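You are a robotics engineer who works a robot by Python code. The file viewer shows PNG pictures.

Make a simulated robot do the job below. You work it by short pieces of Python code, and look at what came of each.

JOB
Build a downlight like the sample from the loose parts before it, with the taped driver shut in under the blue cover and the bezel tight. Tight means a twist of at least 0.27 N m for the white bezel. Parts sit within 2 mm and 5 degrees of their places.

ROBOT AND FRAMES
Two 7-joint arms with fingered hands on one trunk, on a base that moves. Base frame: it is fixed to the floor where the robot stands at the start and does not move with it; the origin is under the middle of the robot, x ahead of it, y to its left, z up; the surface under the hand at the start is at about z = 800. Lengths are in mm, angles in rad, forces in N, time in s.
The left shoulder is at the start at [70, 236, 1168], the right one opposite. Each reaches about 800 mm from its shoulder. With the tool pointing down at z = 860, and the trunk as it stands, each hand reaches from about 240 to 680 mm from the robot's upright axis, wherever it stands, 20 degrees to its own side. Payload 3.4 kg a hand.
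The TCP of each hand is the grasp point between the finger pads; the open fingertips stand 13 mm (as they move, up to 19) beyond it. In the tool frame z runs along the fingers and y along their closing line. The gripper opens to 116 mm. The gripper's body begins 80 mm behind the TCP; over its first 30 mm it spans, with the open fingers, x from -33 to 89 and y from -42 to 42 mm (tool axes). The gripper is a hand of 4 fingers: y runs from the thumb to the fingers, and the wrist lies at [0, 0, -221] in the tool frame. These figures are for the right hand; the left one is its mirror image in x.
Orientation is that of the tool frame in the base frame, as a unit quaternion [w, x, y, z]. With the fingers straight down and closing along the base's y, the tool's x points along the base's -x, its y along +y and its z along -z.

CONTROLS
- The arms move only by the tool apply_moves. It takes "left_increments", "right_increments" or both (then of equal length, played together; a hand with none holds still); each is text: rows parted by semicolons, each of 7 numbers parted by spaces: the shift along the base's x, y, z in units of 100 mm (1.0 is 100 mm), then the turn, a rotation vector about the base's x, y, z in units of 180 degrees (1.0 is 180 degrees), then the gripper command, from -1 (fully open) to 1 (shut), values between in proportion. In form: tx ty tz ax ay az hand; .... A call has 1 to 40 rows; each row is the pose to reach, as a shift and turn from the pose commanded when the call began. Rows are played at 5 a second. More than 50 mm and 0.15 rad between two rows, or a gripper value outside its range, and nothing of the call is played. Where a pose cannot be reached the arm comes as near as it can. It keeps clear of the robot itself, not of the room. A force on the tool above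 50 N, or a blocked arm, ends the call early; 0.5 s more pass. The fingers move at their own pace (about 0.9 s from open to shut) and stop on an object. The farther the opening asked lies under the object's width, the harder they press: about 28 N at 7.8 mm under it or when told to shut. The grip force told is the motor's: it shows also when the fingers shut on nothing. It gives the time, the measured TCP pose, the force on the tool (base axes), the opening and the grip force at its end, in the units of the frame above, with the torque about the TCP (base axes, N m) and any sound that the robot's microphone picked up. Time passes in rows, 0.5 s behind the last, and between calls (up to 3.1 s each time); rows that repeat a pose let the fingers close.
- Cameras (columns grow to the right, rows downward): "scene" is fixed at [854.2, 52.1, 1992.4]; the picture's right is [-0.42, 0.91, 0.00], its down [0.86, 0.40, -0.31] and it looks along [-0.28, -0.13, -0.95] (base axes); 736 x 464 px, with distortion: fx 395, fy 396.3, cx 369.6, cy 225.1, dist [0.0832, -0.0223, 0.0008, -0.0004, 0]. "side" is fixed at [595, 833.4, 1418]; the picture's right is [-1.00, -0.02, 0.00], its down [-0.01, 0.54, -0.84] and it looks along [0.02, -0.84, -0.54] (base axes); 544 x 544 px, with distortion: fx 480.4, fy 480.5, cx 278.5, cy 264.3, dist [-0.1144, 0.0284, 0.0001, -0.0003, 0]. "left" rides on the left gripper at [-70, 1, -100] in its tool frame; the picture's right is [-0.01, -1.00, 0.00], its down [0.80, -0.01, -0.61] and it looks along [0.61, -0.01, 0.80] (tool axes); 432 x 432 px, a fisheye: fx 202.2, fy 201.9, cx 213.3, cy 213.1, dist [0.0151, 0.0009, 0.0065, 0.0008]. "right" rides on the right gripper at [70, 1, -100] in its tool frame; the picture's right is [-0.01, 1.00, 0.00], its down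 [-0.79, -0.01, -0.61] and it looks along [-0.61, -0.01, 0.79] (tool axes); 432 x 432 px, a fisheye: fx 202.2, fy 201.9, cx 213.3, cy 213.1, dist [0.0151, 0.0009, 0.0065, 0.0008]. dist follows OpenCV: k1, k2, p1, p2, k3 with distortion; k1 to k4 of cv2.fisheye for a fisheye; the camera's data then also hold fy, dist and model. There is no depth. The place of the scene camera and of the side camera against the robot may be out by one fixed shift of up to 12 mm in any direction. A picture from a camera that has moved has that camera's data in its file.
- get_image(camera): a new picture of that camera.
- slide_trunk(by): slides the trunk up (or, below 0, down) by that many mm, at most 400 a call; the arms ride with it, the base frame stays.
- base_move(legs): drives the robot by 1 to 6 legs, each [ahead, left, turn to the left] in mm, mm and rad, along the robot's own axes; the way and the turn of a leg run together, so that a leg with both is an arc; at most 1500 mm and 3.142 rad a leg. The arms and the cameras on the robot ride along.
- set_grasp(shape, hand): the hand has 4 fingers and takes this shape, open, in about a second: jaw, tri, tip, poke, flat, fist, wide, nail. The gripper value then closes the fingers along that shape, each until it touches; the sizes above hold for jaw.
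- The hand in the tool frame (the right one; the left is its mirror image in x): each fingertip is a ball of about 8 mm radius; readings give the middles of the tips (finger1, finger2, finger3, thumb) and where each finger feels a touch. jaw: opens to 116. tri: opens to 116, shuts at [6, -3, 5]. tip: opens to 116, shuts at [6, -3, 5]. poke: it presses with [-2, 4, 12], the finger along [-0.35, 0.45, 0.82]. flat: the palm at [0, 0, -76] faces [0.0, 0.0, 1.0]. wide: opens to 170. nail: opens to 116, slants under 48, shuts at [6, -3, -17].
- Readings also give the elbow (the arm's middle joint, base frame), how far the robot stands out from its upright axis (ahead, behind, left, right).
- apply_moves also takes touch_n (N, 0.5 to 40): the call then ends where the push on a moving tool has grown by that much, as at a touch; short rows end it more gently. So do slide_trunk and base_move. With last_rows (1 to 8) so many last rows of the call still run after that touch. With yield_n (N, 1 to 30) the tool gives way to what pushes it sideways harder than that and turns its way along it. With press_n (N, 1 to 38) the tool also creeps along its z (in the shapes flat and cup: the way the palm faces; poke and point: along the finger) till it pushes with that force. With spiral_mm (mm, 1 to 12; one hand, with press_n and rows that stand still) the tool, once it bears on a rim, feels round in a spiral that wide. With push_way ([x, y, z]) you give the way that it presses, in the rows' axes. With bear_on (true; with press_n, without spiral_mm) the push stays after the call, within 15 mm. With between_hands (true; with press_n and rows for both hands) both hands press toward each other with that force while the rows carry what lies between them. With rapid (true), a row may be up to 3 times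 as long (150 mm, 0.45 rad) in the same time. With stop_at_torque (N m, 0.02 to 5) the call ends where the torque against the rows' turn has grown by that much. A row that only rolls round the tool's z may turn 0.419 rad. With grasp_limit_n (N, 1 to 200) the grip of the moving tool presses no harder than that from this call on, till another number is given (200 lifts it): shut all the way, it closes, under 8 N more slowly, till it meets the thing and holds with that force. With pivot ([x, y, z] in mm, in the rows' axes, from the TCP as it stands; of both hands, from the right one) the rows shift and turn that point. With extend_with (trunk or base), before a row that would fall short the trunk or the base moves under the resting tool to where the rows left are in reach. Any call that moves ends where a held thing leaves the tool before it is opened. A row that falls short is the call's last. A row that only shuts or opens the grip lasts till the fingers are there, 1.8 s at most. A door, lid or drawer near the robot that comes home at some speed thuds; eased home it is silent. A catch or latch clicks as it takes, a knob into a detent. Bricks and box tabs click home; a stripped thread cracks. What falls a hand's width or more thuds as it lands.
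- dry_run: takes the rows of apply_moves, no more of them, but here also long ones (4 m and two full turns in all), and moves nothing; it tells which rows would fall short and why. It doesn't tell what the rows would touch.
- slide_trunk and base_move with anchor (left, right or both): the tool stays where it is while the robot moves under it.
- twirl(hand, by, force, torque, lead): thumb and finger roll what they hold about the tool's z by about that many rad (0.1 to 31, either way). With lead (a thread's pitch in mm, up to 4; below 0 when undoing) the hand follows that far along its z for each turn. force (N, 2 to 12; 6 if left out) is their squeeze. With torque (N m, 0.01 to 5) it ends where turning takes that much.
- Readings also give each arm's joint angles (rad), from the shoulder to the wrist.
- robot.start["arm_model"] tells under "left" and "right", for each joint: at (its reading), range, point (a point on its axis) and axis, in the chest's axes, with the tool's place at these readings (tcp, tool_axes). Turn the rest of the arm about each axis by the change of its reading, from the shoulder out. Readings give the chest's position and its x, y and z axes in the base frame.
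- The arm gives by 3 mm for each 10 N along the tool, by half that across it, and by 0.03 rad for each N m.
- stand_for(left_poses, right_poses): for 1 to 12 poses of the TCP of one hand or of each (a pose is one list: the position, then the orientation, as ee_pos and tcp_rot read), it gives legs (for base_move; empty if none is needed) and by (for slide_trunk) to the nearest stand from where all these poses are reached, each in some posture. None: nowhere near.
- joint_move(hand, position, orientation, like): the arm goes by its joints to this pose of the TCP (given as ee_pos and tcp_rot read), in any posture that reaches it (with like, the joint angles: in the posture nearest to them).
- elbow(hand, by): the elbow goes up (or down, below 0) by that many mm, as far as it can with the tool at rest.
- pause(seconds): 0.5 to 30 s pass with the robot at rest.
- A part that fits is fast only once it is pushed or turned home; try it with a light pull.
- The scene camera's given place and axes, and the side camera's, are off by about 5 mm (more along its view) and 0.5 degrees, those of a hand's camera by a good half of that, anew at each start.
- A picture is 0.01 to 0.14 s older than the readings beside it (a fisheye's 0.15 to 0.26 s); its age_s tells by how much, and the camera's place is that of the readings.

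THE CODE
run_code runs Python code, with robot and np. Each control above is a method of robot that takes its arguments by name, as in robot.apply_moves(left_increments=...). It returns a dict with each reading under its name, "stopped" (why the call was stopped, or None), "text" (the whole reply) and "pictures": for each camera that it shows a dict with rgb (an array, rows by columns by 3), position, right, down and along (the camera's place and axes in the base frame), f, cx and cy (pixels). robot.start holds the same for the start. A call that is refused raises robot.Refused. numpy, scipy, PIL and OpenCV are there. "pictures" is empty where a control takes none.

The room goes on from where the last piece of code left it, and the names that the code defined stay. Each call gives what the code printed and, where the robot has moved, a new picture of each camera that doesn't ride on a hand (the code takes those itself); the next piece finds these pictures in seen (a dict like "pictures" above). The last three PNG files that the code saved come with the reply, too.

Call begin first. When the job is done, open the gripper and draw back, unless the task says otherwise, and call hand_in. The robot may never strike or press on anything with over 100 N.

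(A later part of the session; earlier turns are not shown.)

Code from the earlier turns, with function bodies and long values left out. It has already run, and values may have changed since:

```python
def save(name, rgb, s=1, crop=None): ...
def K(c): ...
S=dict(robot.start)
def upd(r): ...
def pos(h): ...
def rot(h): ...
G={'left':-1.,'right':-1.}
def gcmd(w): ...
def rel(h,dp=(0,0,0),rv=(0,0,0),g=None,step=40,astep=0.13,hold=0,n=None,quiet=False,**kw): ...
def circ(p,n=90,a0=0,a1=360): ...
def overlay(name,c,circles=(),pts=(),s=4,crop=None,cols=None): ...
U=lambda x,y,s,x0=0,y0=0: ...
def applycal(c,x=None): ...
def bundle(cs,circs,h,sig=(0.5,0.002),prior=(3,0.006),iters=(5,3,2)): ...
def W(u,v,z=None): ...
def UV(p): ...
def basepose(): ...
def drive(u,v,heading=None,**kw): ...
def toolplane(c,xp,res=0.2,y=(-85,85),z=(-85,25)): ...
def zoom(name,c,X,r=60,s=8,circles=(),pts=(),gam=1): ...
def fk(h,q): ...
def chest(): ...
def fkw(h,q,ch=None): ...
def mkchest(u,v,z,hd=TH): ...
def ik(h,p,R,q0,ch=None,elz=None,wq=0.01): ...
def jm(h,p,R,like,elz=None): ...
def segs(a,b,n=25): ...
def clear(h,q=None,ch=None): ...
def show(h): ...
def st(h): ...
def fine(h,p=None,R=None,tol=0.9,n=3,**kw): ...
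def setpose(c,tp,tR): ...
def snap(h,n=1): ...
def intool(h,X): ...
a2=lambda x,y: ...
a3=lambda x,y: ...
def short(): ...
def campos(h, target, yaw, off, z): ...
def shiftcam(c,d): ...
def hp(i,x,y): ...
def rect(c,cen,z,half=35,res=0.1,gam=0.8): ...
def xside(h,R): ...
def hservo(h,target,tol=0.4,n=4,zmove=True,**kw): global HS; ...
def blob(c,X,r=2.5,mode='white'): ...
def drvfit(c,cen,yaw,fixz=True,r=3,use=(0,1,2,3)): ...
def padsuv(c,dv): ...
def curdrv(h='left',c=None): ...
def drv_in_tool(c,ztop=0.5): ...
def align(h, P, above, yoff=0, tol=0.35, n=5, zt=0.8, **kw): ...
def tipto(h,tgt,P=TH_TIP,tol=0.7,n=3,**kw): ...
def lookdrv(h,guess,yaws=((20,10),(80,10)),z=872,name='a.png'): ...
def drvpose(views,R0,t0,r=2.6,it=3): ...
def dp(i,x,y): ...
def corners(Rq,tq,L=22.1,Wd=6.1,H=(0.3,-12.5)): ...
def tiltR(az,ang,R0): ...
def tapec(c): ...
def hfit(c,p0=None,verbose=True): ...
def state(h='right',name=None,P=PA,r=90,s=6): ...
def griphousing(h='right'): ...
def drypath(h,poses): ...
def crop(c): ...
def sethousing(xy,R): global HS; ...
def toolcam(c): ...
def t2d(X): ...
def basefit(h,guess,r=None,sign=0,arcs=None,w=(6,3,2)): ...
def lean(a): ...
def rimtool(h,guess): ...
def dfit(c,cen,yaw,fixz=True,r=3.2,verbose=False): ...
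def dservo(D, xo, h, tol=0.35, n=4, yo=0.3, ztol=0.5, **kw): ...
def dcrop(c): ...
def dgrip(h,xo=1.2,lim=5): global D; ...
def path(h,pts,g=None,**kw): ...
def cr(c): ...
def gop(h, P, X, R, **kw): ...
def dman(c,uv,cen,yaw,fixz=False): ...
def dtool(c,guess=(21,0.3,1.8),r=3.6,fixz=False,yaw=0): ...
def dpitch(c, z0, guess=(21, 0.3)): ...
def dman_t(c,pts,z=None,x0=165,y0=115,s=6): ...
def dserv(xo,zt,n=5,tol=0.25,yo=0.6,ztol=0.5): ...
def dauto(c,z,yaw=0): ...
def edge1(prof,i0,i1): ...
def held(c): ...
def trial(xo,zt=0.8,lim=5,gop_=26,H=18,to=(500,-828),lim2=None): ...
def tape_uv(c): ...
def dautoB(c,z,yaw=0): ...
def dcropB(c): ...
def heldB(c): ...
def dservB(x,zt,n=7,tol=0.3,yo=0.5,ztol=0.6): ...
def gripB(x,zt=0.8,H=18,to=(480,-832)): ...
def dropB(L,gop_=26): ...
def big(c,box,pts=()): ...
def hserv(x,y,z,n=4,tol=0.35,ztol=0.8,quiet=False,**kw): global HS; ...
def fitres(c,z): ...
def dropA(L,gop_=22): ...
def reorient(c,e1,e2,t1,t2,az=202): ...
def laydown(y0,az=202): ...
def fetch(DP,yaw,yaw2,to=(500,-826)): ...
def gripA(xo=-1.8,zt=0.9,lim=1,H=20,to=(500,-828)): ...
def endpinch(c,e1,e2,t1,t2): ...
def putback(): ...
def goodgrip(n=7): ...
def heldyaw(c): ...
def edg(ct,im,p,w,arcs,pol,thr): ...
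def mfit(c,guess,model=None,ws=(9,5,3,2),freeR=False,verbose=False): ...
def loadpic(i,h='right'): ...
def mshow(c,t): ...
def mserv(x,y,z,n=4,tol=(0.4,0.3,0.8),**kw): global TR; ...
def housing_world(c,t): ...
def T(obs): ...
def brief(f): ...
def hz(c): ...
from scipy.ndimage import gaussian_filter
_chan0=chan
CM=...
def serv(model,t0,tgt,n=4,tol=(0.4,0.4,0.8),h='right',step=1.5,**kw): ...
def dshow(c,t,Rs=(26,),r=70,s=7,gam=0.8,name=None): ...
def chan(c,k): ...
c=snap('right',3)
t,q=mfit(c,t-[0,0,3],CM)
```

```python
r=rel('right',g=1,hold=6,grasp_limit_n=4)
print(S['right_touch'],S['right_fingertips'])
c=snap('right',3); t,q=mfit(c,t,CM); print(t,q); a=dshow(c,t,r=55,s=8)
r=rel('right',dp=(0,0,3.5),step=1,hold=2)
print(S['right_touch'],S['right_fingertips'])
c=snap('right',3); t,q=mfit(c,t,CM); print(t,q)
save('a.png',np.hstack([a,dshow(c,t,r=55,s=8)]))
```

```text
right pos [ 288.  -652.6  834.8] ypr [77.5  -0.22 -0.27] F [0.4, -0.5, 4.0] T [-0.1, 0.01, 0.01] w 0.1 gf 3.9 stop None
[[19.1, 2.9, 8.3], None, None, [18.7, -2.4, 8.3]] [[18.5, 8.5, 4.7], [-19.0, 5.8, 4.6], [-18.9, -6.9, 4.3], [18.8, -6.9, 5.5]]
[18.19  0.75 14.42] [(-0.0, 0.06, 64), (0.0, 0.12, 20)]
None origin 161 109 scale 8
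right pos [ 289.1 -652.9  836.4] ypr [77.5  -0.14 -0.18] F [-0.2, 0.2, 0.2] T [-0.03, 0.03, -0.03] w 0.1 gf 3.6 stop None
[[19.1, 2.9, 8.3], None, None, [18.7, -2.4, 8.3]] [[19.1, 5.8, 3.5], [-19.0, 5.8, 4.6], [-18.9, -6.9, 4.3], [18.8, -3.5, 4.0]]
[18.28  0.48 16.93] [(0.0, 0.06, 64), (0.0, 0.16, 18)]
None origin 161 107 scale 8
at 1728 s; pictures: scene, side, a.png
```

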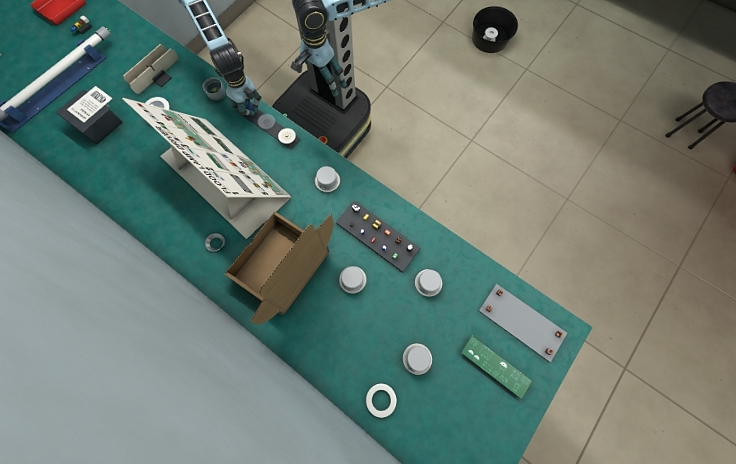

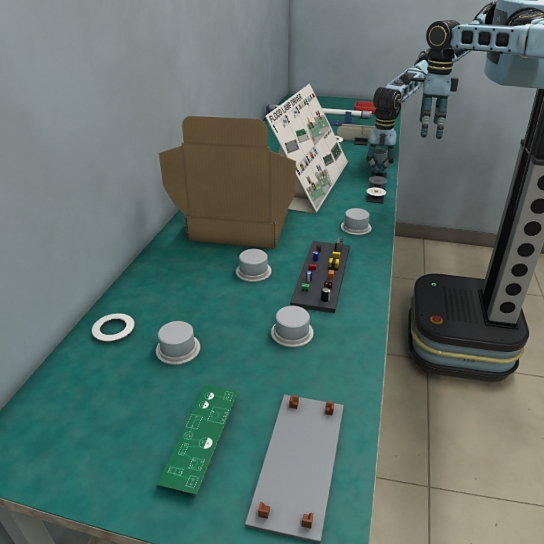

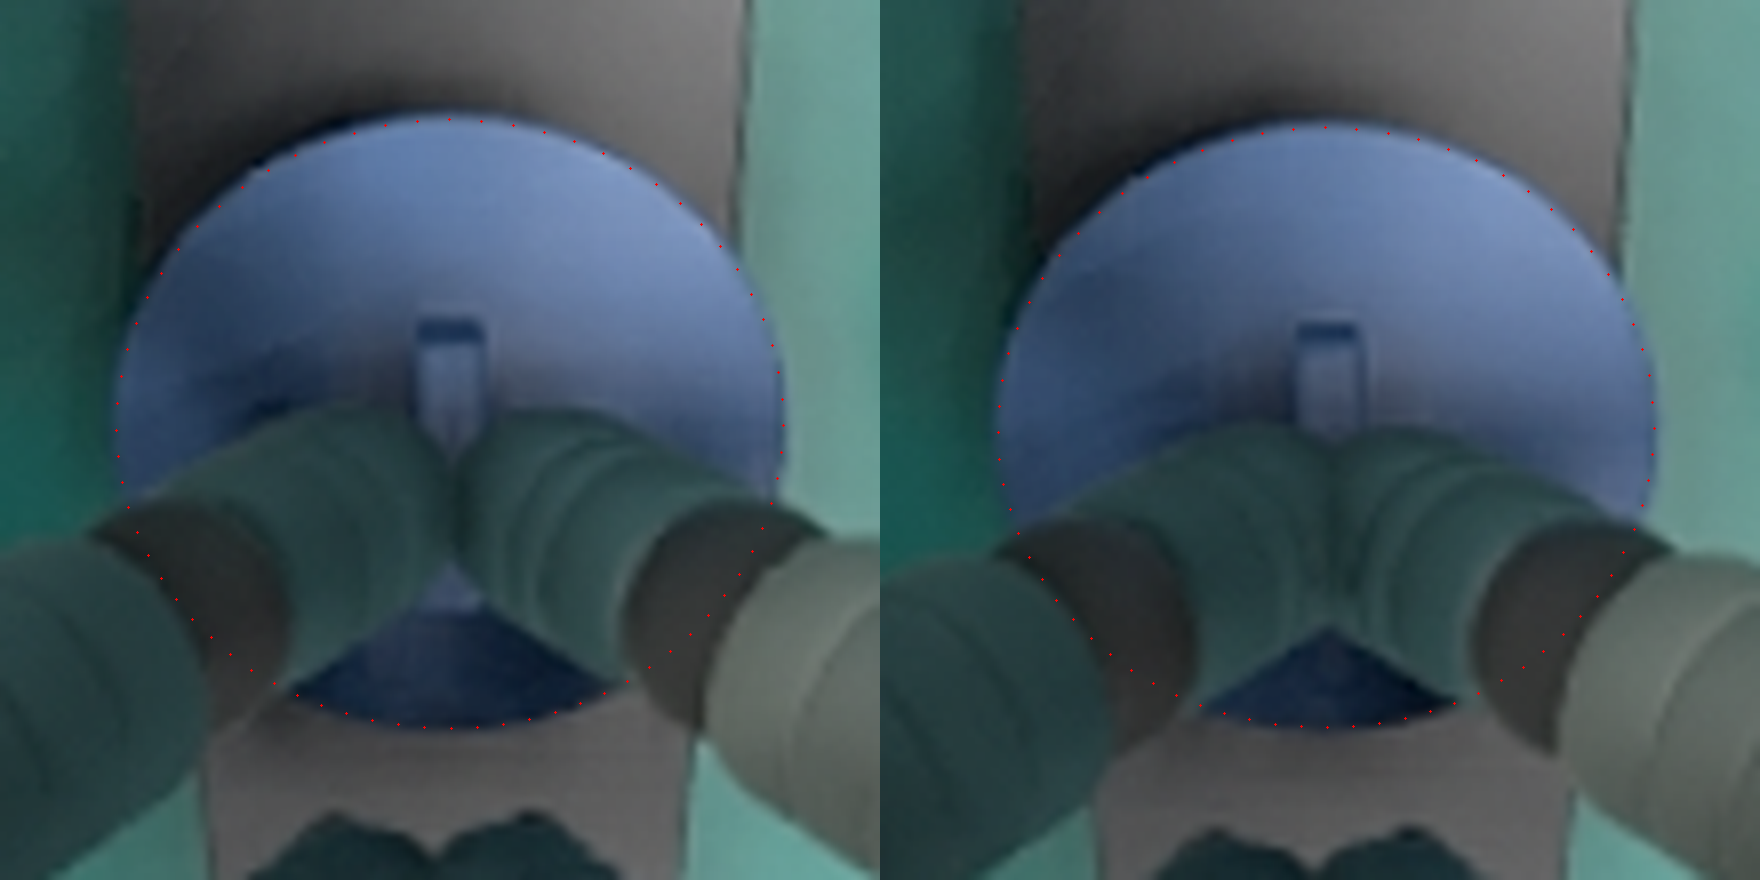

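```python
rel('right',g=gcmd(14),hold=2)
rel('right',dp=(0,0,70),step=10)
upd(robot.set_grasp(shape='nail',hand='right'))
print(S['right_fingertips'],S['right_gripper_width'])
ims=[]
for w in (48,30,16,8,0):
    rel('right',g=(gcmd(w) if w else 1),hold=5,quiet=True,grasp_limit_n=5)
    print(w,S['right_gripper_width'],S['right_fingertips'])
    c=snap('right',2)
    if w in(30,8): ims.append(c['rgb'])
save('a.png',np.hstack(ims),2)
```

```text
right pos [ 289.2 -653.   836.2] ypr [77.5  -0.14 -0.18] F [0.6, -0.2, -0.6] T [-0.02, 0.06, 0.0] w 12.3 gf 0.1 stop None
right pos [ 289.4 -652.7  908.4] ypr [77.5  -0.23 -0.11] F [0.0, 0.3, 0.2] T [-0.02, 0.01, 0.01] w 12.4 gf 0.0 stop None
[[19.0, 64.4, 5.5], [-18.8, 64.7, 5.1], [-19.5, -65.0, 4.7], [19.3, -65.0, 5.2]] 113.9
48 48.2 [[18.7, 28.3, -13.7], [-18.6, 29.9, -13.3], [-19.0, -29.2, -13.3], [19.1, -29.1, -12.7]]
30 31.1 [[19.1, 22.5, -17.1], [-18.9, 23.0, -18.0], [-18.1, -23.6, -17.6], [18.4, -22.8, -18.0]]
16 15.6 [[18.9, 15.6, -16.0], [-18.8, 16.0, -17.2], [-19.7, -15.5, -16.9], [18.8, -16.8, -16.6]]
8 7.6 [[18.4, 12.6, -16.8], [-18.4, 11.4, -17.2], [-19.4, -12.4, -17.2], [19.0, -12.4, -18.0]]
0 0.1 [[19.6, 7.1, -17.3], [-19.1, 6.4, -17.4], [-19.2, -5.3, -18.2], [19.1, -5.3, -18.0]]
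at 1742 s; pictures: scene, side, a.png
```

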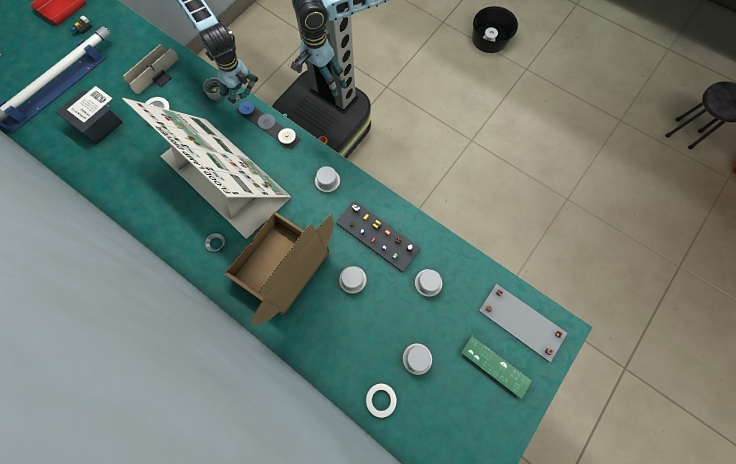

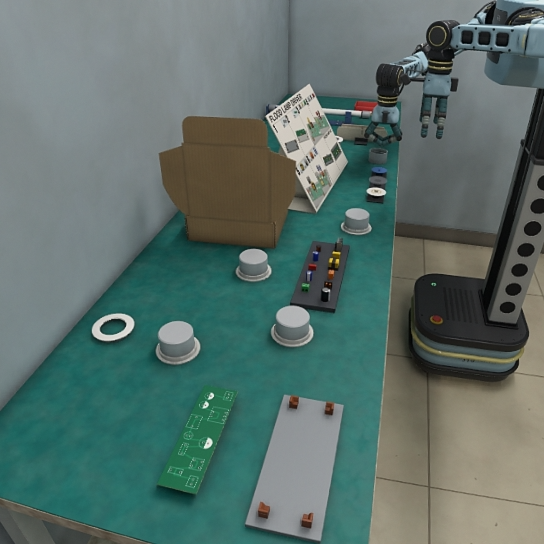

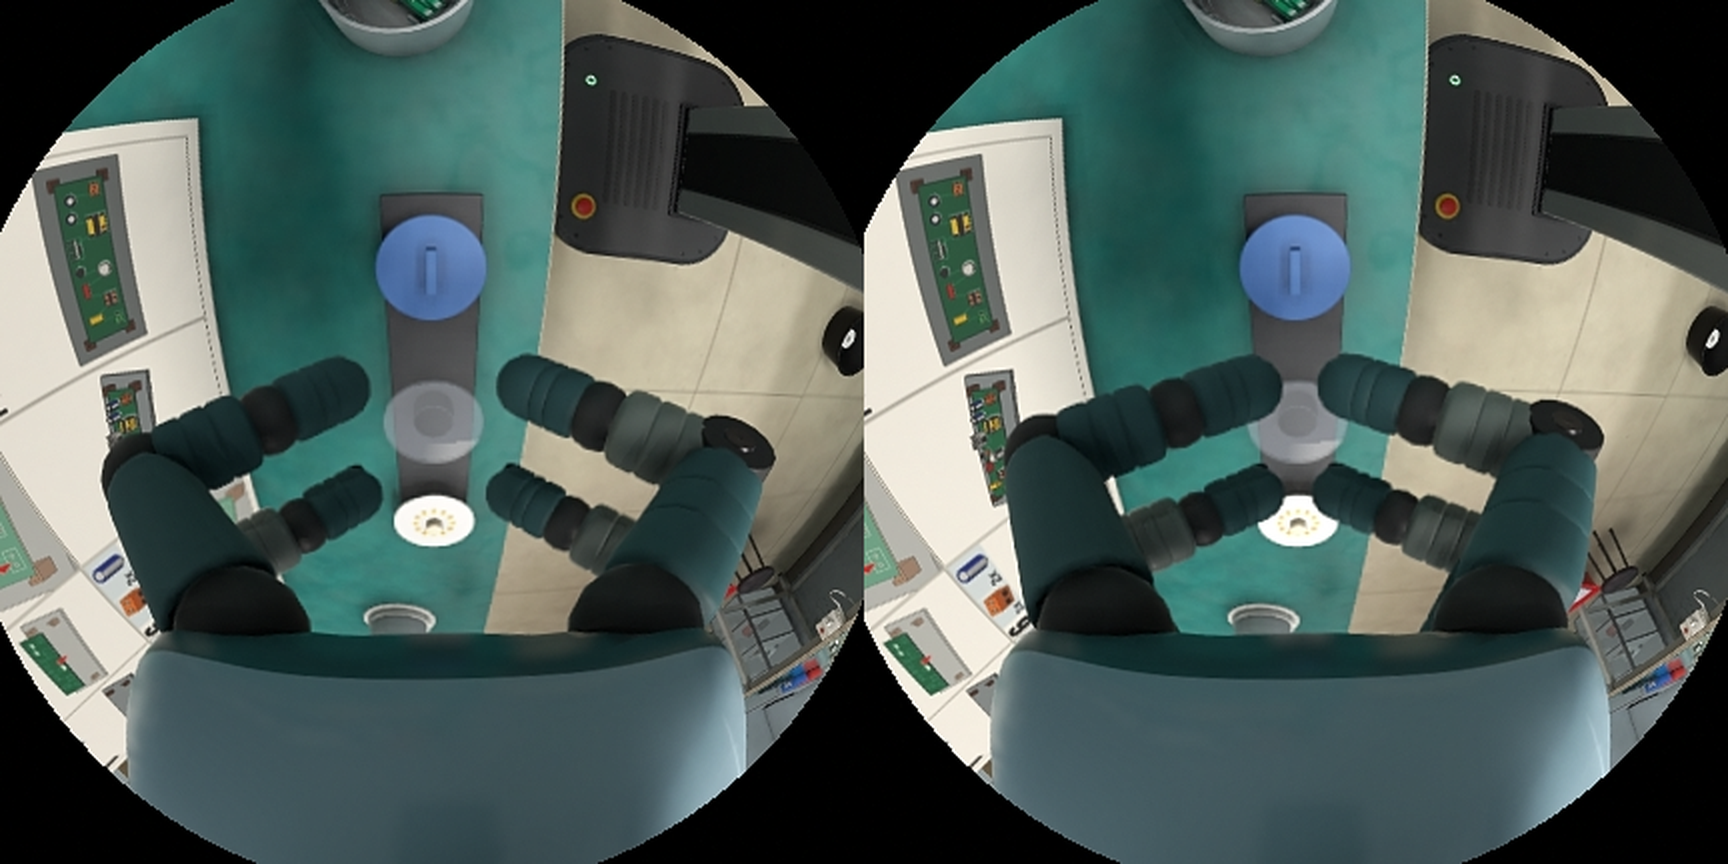

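```python
rel('right',g=gcmd(14),hold=3)
print(S['right_fingertips'])
c=snap('right',2); t,q=mfit(c,np.array([18.2,0.5,88]),CM); print(t,q)
rel('right',rot('right').apply(t-[18.9,0.6,2]),step=10,hold=2)
c,t=serv(CM,[18.9,0.6,2],(18.9,0.6,-4.5),tol=(0.4,0.5,1.0))
r=rel('right',dp=(0,0,-7),step=0.7,touch_n=2.5)
c=snap('right',3); t,q=mfit(c,t-[0,0,3],CM); print(t,q,S['right_touch'],S['right_fingertips'])
save('a.png',dshow(c,t,r=65,s=8))
```

```text
right pos [ 289.5 -652.6  908.5] ypr [77.5  -0.14 -0.18] F [-0.7, 0.3, 0.1] T [-0.01, -0.03, -0.03] w 14.4 gf 0.1 stop None
[[19.5, 14.7, -16.4], [-19.0, 14.6, -16.5], [-19.4, -15.0, -16.9], [19.3, -15.8, -18.1]]
[18.23  0.21 87.52] [(0.0, 0.09, 64), (-0.01, 0.01, 20)]
right pos [ 289.2 -654.2  822.8] ypr [77.5  -0.14 -0.18] F [-0.1, 0.5, 0.4] T [-0.03, -0.01, 0.01] w 14.4 gf 0.0 stop None
  in tool [18.41  0.03  2.19] z 822.8 [(-0.0, 0.06, 64), (0.0, 0.15, 20)]
  in tool [19.33  1.09 -5.95] z 815.1 [(-0.0, 0.05, 64), (0.04, 0.16, 20)]
  in tool [18.83  1.3  -4.36] z 816.6 [(0.0, 0.05, 64), (0.0, 0.16, 20)]
  in tool [18.63  0.4  -4.03] z 817.4 [(-0.0, 0.05, 64), (0.04, 0.16, 20)]
right pos [ 287.4 -651.1  811.8] ypr [77.5  -0.23 -0.11] F [-0.1, 0.2, 2.8] T [0.0, 0.04, 0.0] w 13.5 gf 0.0 stop stopped in row 9 (right hand): the force on the tool changed by as much as was asked; the commanded pose now lies on the row's line, as far along as the tool got
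[19.78 -0.74 -8.78] [(0.0, 0.05, 64), (-0.0, 0.08, 20)] [[18.2, 12.0, -8.4], None, None, [16.1, -12.2, -8.8]] [[19.5, 14.7, -16.4], [-19.0, 14.6, -16.5], [-19.1, -15.3, -18.6], [18.1, -15.2, -17.1]]
None origin 149 114 scale 8
at 1752 s; pictures: scene, side, a.png
```

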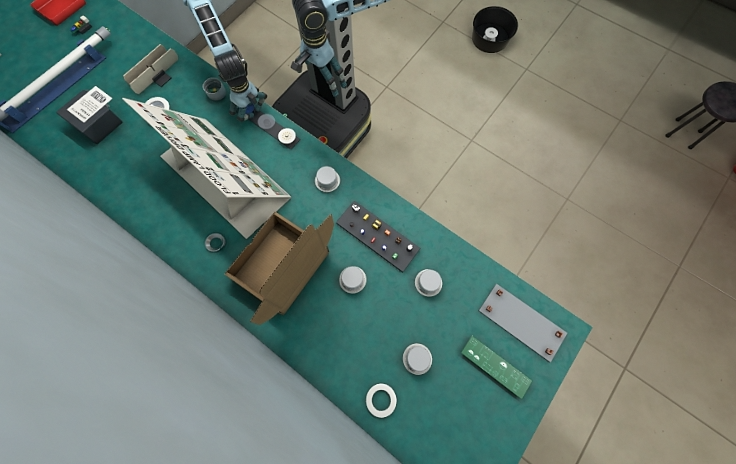

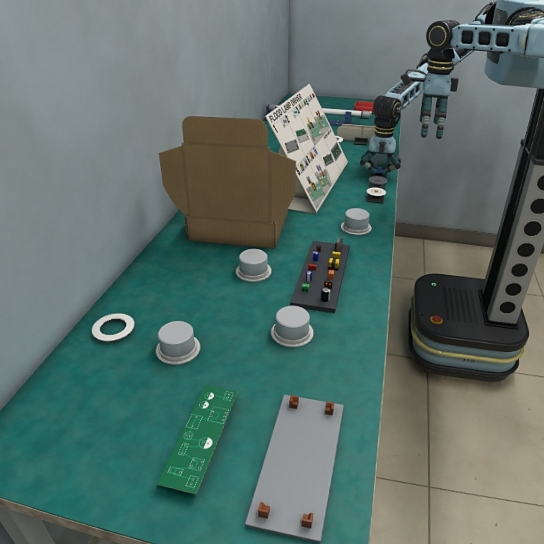

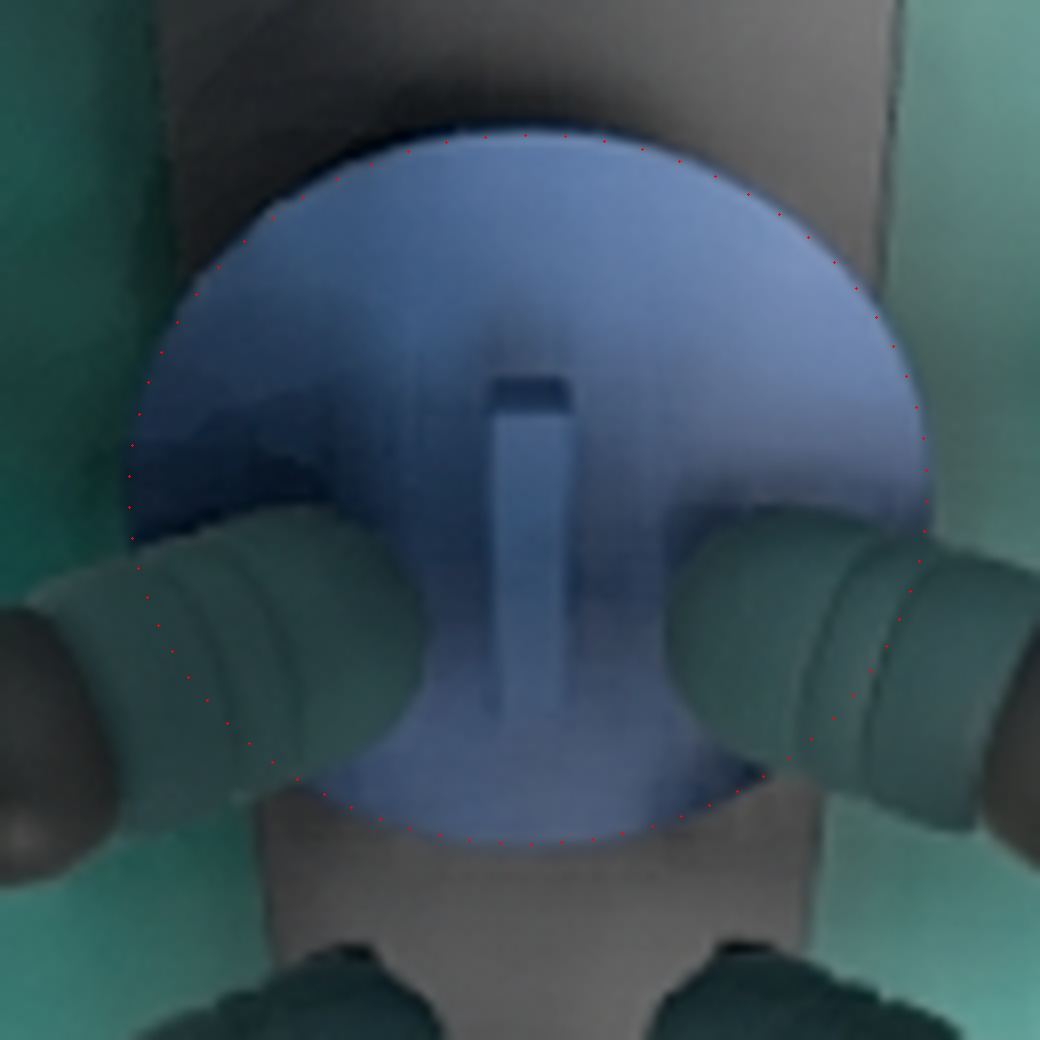

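```python
rel('right',dp=(0,0,2.5),step=1.5,hold=1)
c,t=serv(CM,t+[0,0,2],(18.4,0.6,-6.8),tol=(0.5,0.4,0.9))
r=rel('right',hold=3,press_n=2)
c=snap('right',2); t,q=mfit(c,t-[0,0,1.5],CM); print(t,q,S['right_touch'])
r=rel('right',g=1,hold=6,grasp_limit_n=5,press_n=3)
print(S['right_touch'],S['right_fingertips'])
c=snap('right',3); t,q=mfit(c,t,CM); print(t,q); a=dshow(c,t,r=60,s=7)
r=rel('right',dp=(0,0,4),step=2,hold=2)
print(S['right_touch'],S['right_fingertips'])
c=snap('right',3); t,q=mfit(c,t,CM); print(t,q)
save('a.png',np.hstack([a,dshow(c,t,r=60,s=7)]))
```

```text
right pos [ 287.8 -652.   813.8] ypr [77.5  -0.14 -0.18] F [-0.2, 0.5, 0.2] T [-0.01, -0.01, -0.01] w 13.5 gf 0.0 stop None
  in tool [19.79 -0.45 -7.64] z 813.8 [(-0.0, 0.05, 64), (0.0, 0.15, 20)]
  in tool [18.31  1.02 -6.43] z 815.8 [(-0.0, 0.05, 64), (0.0, 0.11, 20)]
  in tool [18.4   0.76 -6.11] z 816.0 [(-0.0, 0.05, 64), (0.05, 0.16, 20)]
right pos [ 288.8 -652.1  814.1] ypr [77.5  -0.23 -0.11] F [-0.9, 0.0, 1.0] T [-0.03, 0.01, 0.02] w 13.5 gf 0.0 stop None
[18.94  0.46 -7.84] [(-0.0, 0.05, 64), (0.06, 0.17, 20)] [[17.7, 13.2, -7.9], None, None, [15.6, -11.8, -8.2]]
right pos [ 288.  -651.6  811.9] ypr [77.5  -0.23 -0.11] F [-0.6, 0.8, 1.9] T [-0.04, 0.01, -0.01] w 0.1 gf 5.0 stop None
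[[19.2, 2.2, -14.9], None, None, [17.9, -2.5, -14.5]] [[19.6, 8.3, -17.5], [-19.1, 6.5, -19.2], [-18.5, -5.9, -18.8], [19.4, -7.4, -17.7]]
[19.06  0.87 -9.41] [(-0.0, 0.05, 64), (-0.0, 0.15, 20)]
None origin 157 121 scale 7
right pos [ 288.8 -653.4  815.8] ypr [77.5  -0.23 -0.11] F [1.2, -0.5, 2.3] T [-0.07, -0.01, 0.0] w 0.1 gf 4.6 stop None
[[18.8, 2.6, -11.8], None, None, [18.3, -2.4, -11.5]] [[19.0, 7.8, -18.4], [-18.7, 5.6, -19.3], [-18.5, -5.9, -18.8], [19.2, -5.4, -18.5]]
[19.04  0.63 -6.1 ] [(0.0, 0.05, 64), (-0.01, 0.23, 20)]
None origin 157 118 scale 7
at 1760 s; pictures: scene, side, a.png
```

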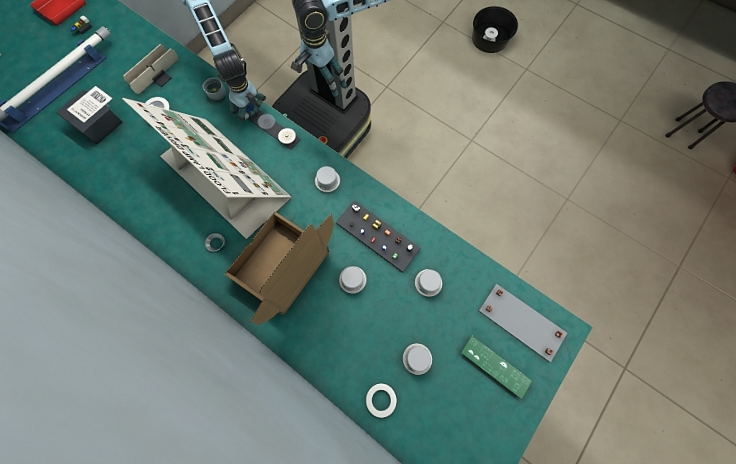

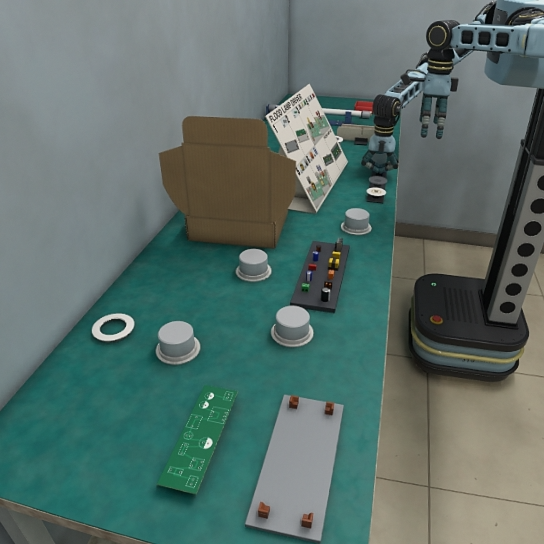

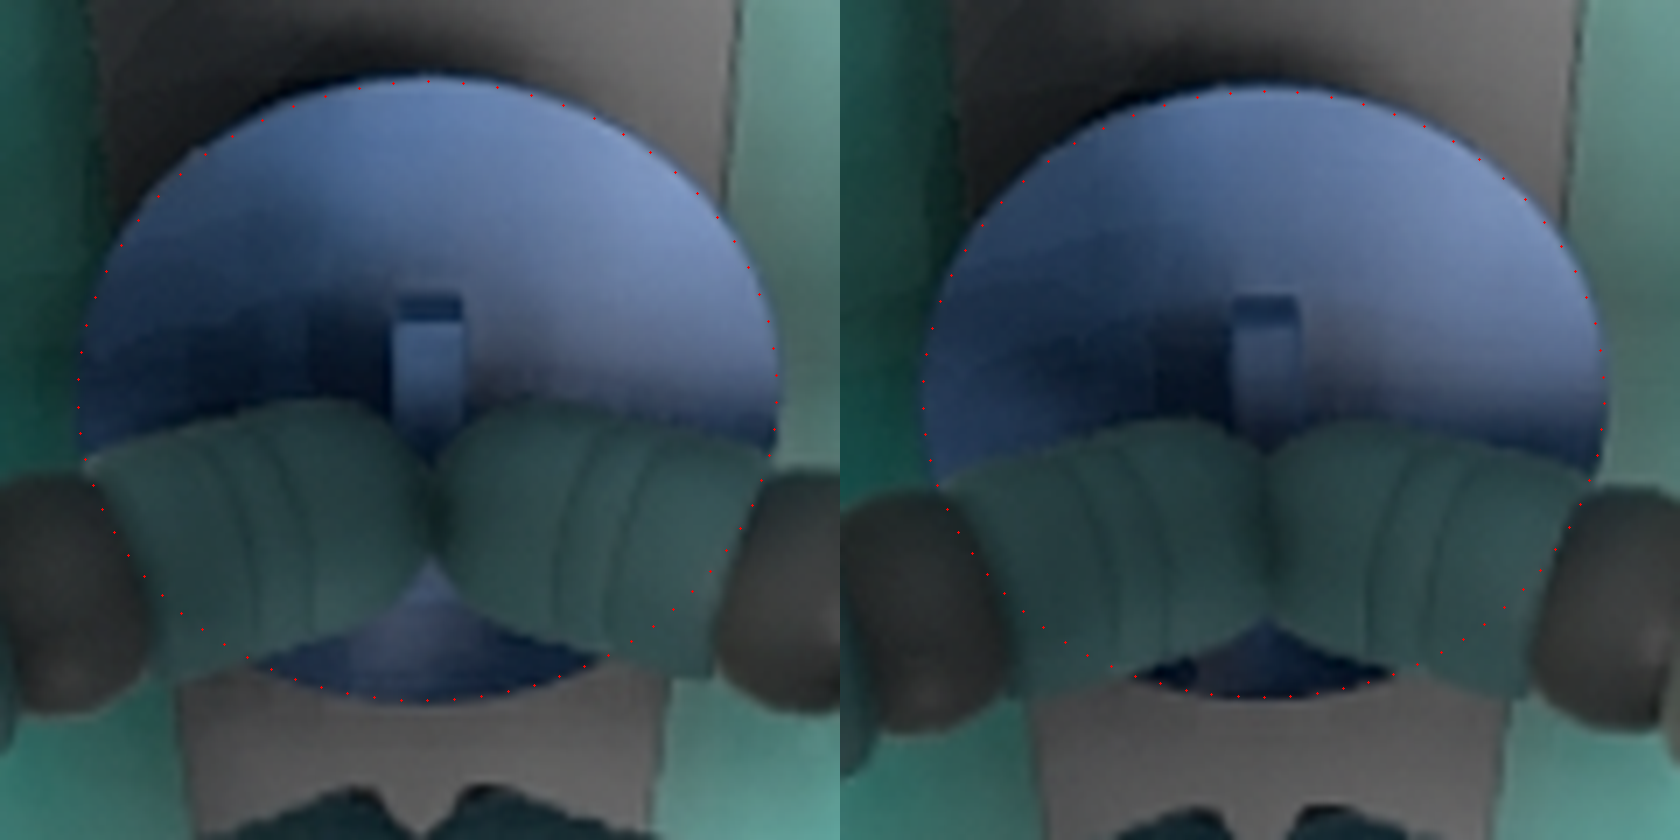

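```python
rel('right',g=gcmd(14),hold=3)
rel('right',dp=(0,0,50),step=10)
upd(robot.set_grasp(shape='jaw',hand='right')); G['right']=-1
rel('right',g=gcmd(66),hold=3)
CM=[{'dz':0,'R':26.37,'arcs':[(115,245)],'ch':'B','pol':-1,'thr':4},{'dz':0,'R':26.37,'arcs':[(-40,40)],'ch':'B','pol':-1,'thr':4}]
c,t=serv(CM,[19,0.6,44],(17.3,0.6,18),n=2,tol=(0.8,0.8,1.5))
c,t=serv(CM,t,(17.3,0.6,4.4),n=5,tol=(0.4,0.4,0.5),touch_n=2)
print(S['right_fingertips'])
save('a.png',dshow(c,t,r=75,s=6))
```

```text
right pos [ 289.2 -652.8  815.4] ypr [77.5  -0.14 -0.18] F [-0.5, -0.1, 0.0] T [0.02, 0.02, 0.02] w 13.1 gf 0.0 stop None
right pos [ 289.  -653.5  865.8] ypr [77.5  -0.32 -0.04] F [-0.5, 0.1, 0.1] T [0.01, 0.0, -0.01] w 13.1 gf 0.1 stop None
right pos [ 287.  -653.4  865.5] ypr [77.5  -0.14 -0.18] F [-0.1, 0.5, -0.6] T [0.02, 0.04, 0.01] w 66.1 gf 0.1 stop None
  in tool [18.53  0.54 44.69] z 865.5 [(0.0, 0.07, 52), (0.01, 0.1, 32)]
  in tool [18.18  0.48 17.92] z 838.8 [(0.0, 0.06, 52), (0.0, 0.08, 32)]
  in tool [17.65  0.49 17.08] z 838.6 [(0.0, 0.06, 52), (-0.01, 0.08, 32)]
  in tool [17.63  0.47 17.07] z 838.6 [(-0.0, 0.06, 52), (0.0, 0.08, 32)]
  in tool [16.95  1.19  4.85] z 827.0 [(-0.0, 0.06, 52), (0.0, 0.08, 32)]
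  in tool [16.82  0.76  4.14] z 826.2 [(-0.0, 0.05, 52), (-0.0, 0.08, 32)]
  in tool [16.82  0.71  4.11] z 826.3 [(-0.0, 0.05, 52), (0.0, 0.08, 32)]
  in tool [17.54 -0.41  3.3 ] z 825.6 [(-0.0, 0.05, 52), (-0.0, 0.11, 32)]
  in tool [17.26  0.45  4.4 ] z 826.3 [(0.0, 0.06, 52), (-0.0, 0.08, 32)]
[[19.5, 40.5, 5.8], [-18.9, 41.3, 4.6], [-19.0, -40.9, 5.0], [18.7, -41.4, 4.9]]
None origin 141 98 scale 6
at 1773 s; pictures: scene, side, a.png
```

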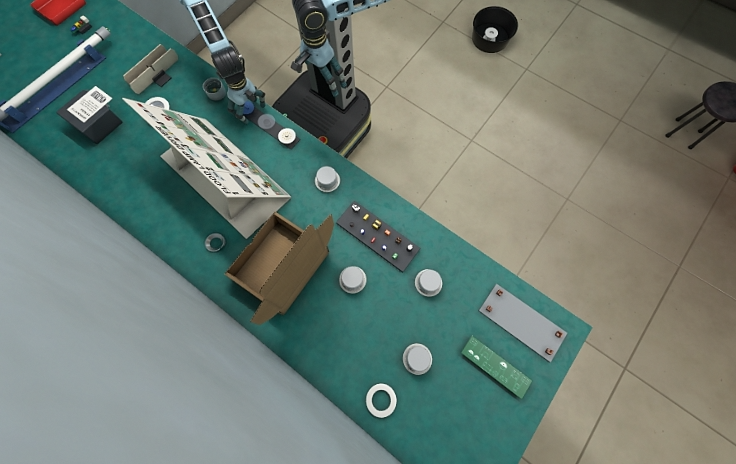

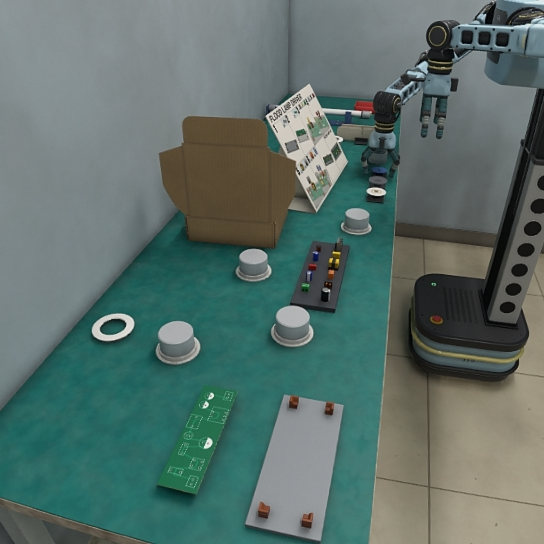

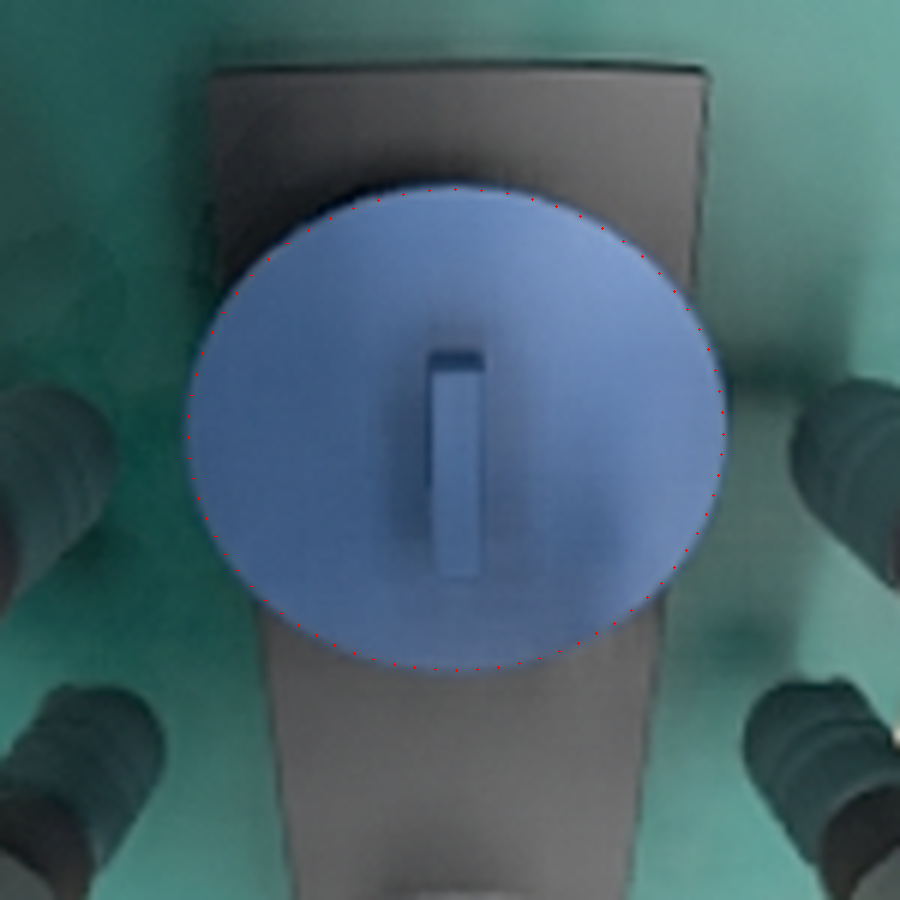

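```python
rel('right',g=gcmd(57),hold=2)
r=rel('right',g=1,hold=8,grasp_limit_n=3)
print(S['right_touch'],S['right_fingertips'])
c=snap('right',3); t,q=mfit(c,t,CM); print(t,q); a=dshow(c,t,r=75,s=6)
r=rel('right',dp=(0,0,5),step=1.5,hold=2)
print(S['right_touch'],S['right_fingertips'])
c=snap('right',3); t,q=mfit(c,t,CM); print(t,q)
save('a.png',np.hstack([a,dshow(c,t,r=75,s=6)]))
```

```text
right pos [ 287.8 -654.9  826.3] ypr [77.5  -0.14 -0.18] F [0.2, -0.9, 0.3] T [-0.02, 0.0, 0.0] w 57.1 gf 0.0 stop None
right pos [ 287.8 -654.9  826.3] ypr [77.5  -0.14 -0.18] F [-0.1, -0.9, -0.7] T [-0.02, 0.0, 0.02] w 31.4 gf 2.7 stop None
[[18.3, 26.1, 4.7], None, None, [18.1, -26.2, 5.6]] [[19.1, 32.7, 4.7], [-18.7, 5.6, 5.9], [-20.1, -8.3, 4.5], [19.8, -32.3, 4.7]]
[17.13  0.37  4.4 ] [(0.0, 0.05, 52), (0.0, 0.08, 32)]
None origin 141 98 scale 6
right pos [ 289.5 -654.9  831.5] ypr [77.5 -0.3 -0.2] F [0.9, 0.4, 0.4] T [0.04, -0.01, 0.0] w 31.4 gf 3.2 stop None
[[17.8, 26.0, 4.4], None, None, [17.3, -26.0, 3.7]] [[18.7, 33.1, 4.3], [-19.7, 4.6, 3.5], [-18.6, -7.8, 3.7], [20.0, -32.7, 3.6]]
[16.68  0.59  4.12] [(-0.0, 0.05, 52), (-0.0, 0.08, 32)]
None origin 141 99 scale 6
at 1779 s; pictures: scene, side, a.png
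```

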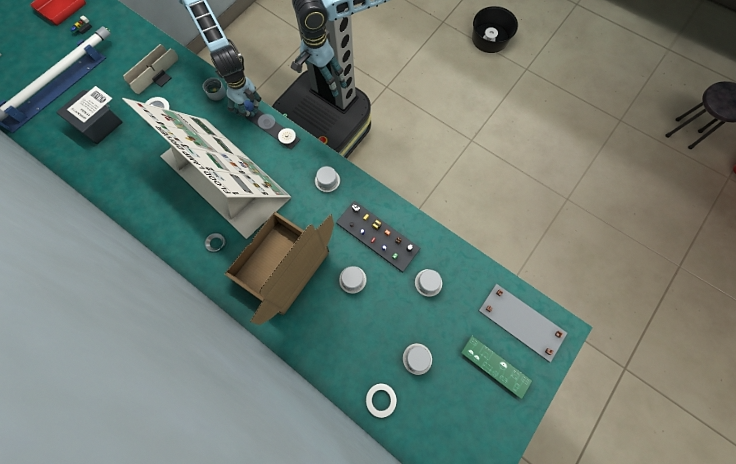

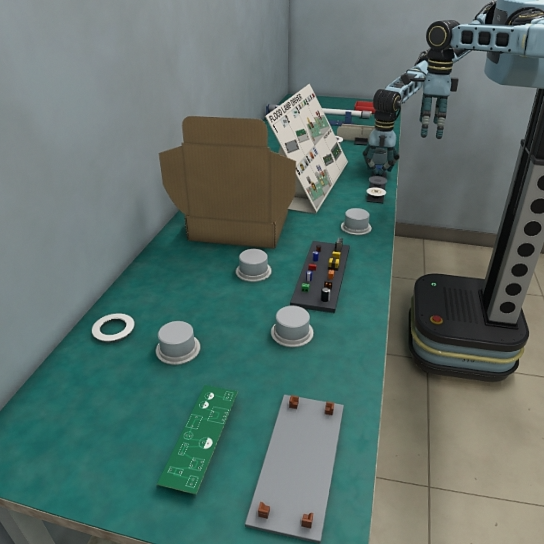

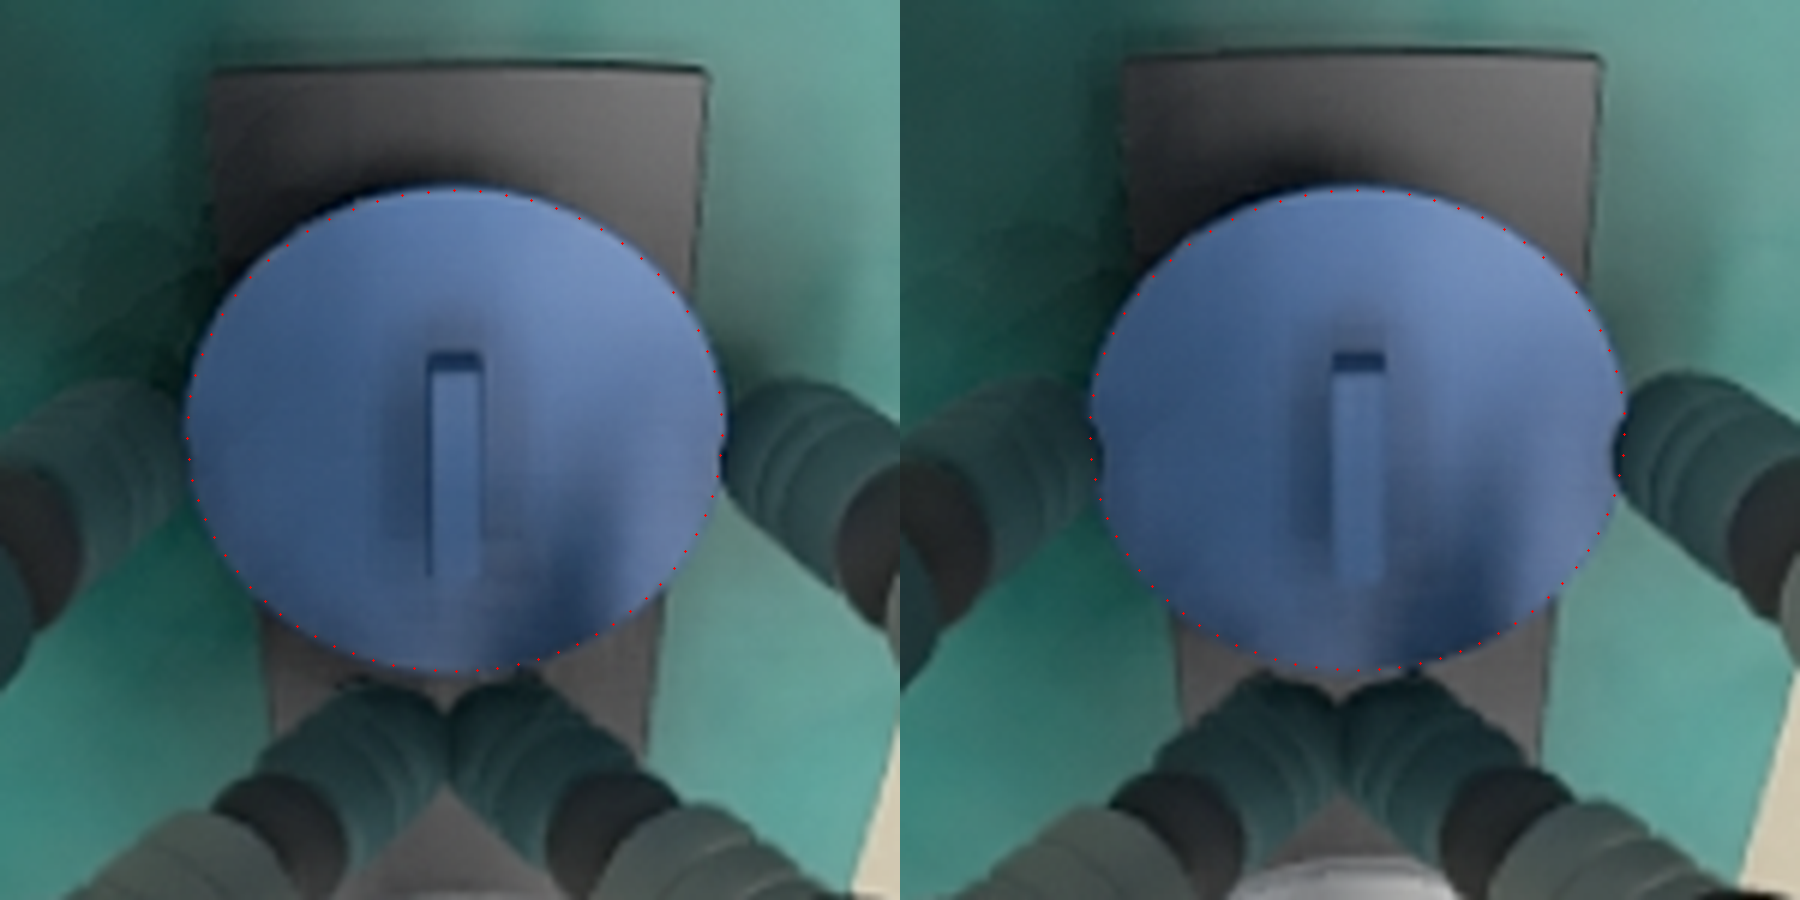

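```python
c=snap('right',3); t0,q=mfit(c,t,CM); p0=pos('right').copy(); R0_=rot('right')
def bgshift(c1,c2,box=(20,100,160,270)):
    import cv2
    a=c1['rgb'].mean(2).astype(np.float32)[box[0]:box[1],box[2]:box[3]]; b=c2['rgb'].mean(2).astype(np.float32)[box[0]:box[1],box[2]:box[3]]
    w=np.eye(2,3,dtype=np.float32)
    cc,w=cv2.findTransformECC(a,b,w,cv2.MOTION_TRANSLATION,(3,100,1e-5),None,1)
    return w[:,2]
r=rel('right',g=gcmd(58),hold=5)
c2=snap('right',3); t1,q=mfit(c2,t0+[0,0,5],CM); print(t0,t1,q,pos('right')-p0,bgshift(c,c2,(85,125,160,270)))
save('a.png',np.hstack([dshow(c,t0,r=75,s=6),dshow(c2,t1,r=75,s=6)]))
```

```text
right pos [ 289.5 -654.9  831.5] ypr [77.5  -0.14 -0.18] F [-1.2, -0.4, -0.1] T [0.0, -0.02, 0.0] w 58.1 gf 0.1 stop None
[16.69  0.61  4.04] [16.77  0.82 10.48] [(0.0, 0.06, 52), (0.0, 0.08, 32)] [0. 0. 0.] [ 0.   -0.22]
None origin 141 99 scale 6
None origin 142 94 scale 6
at 1781 s; pictures: scene, side, a.png
```

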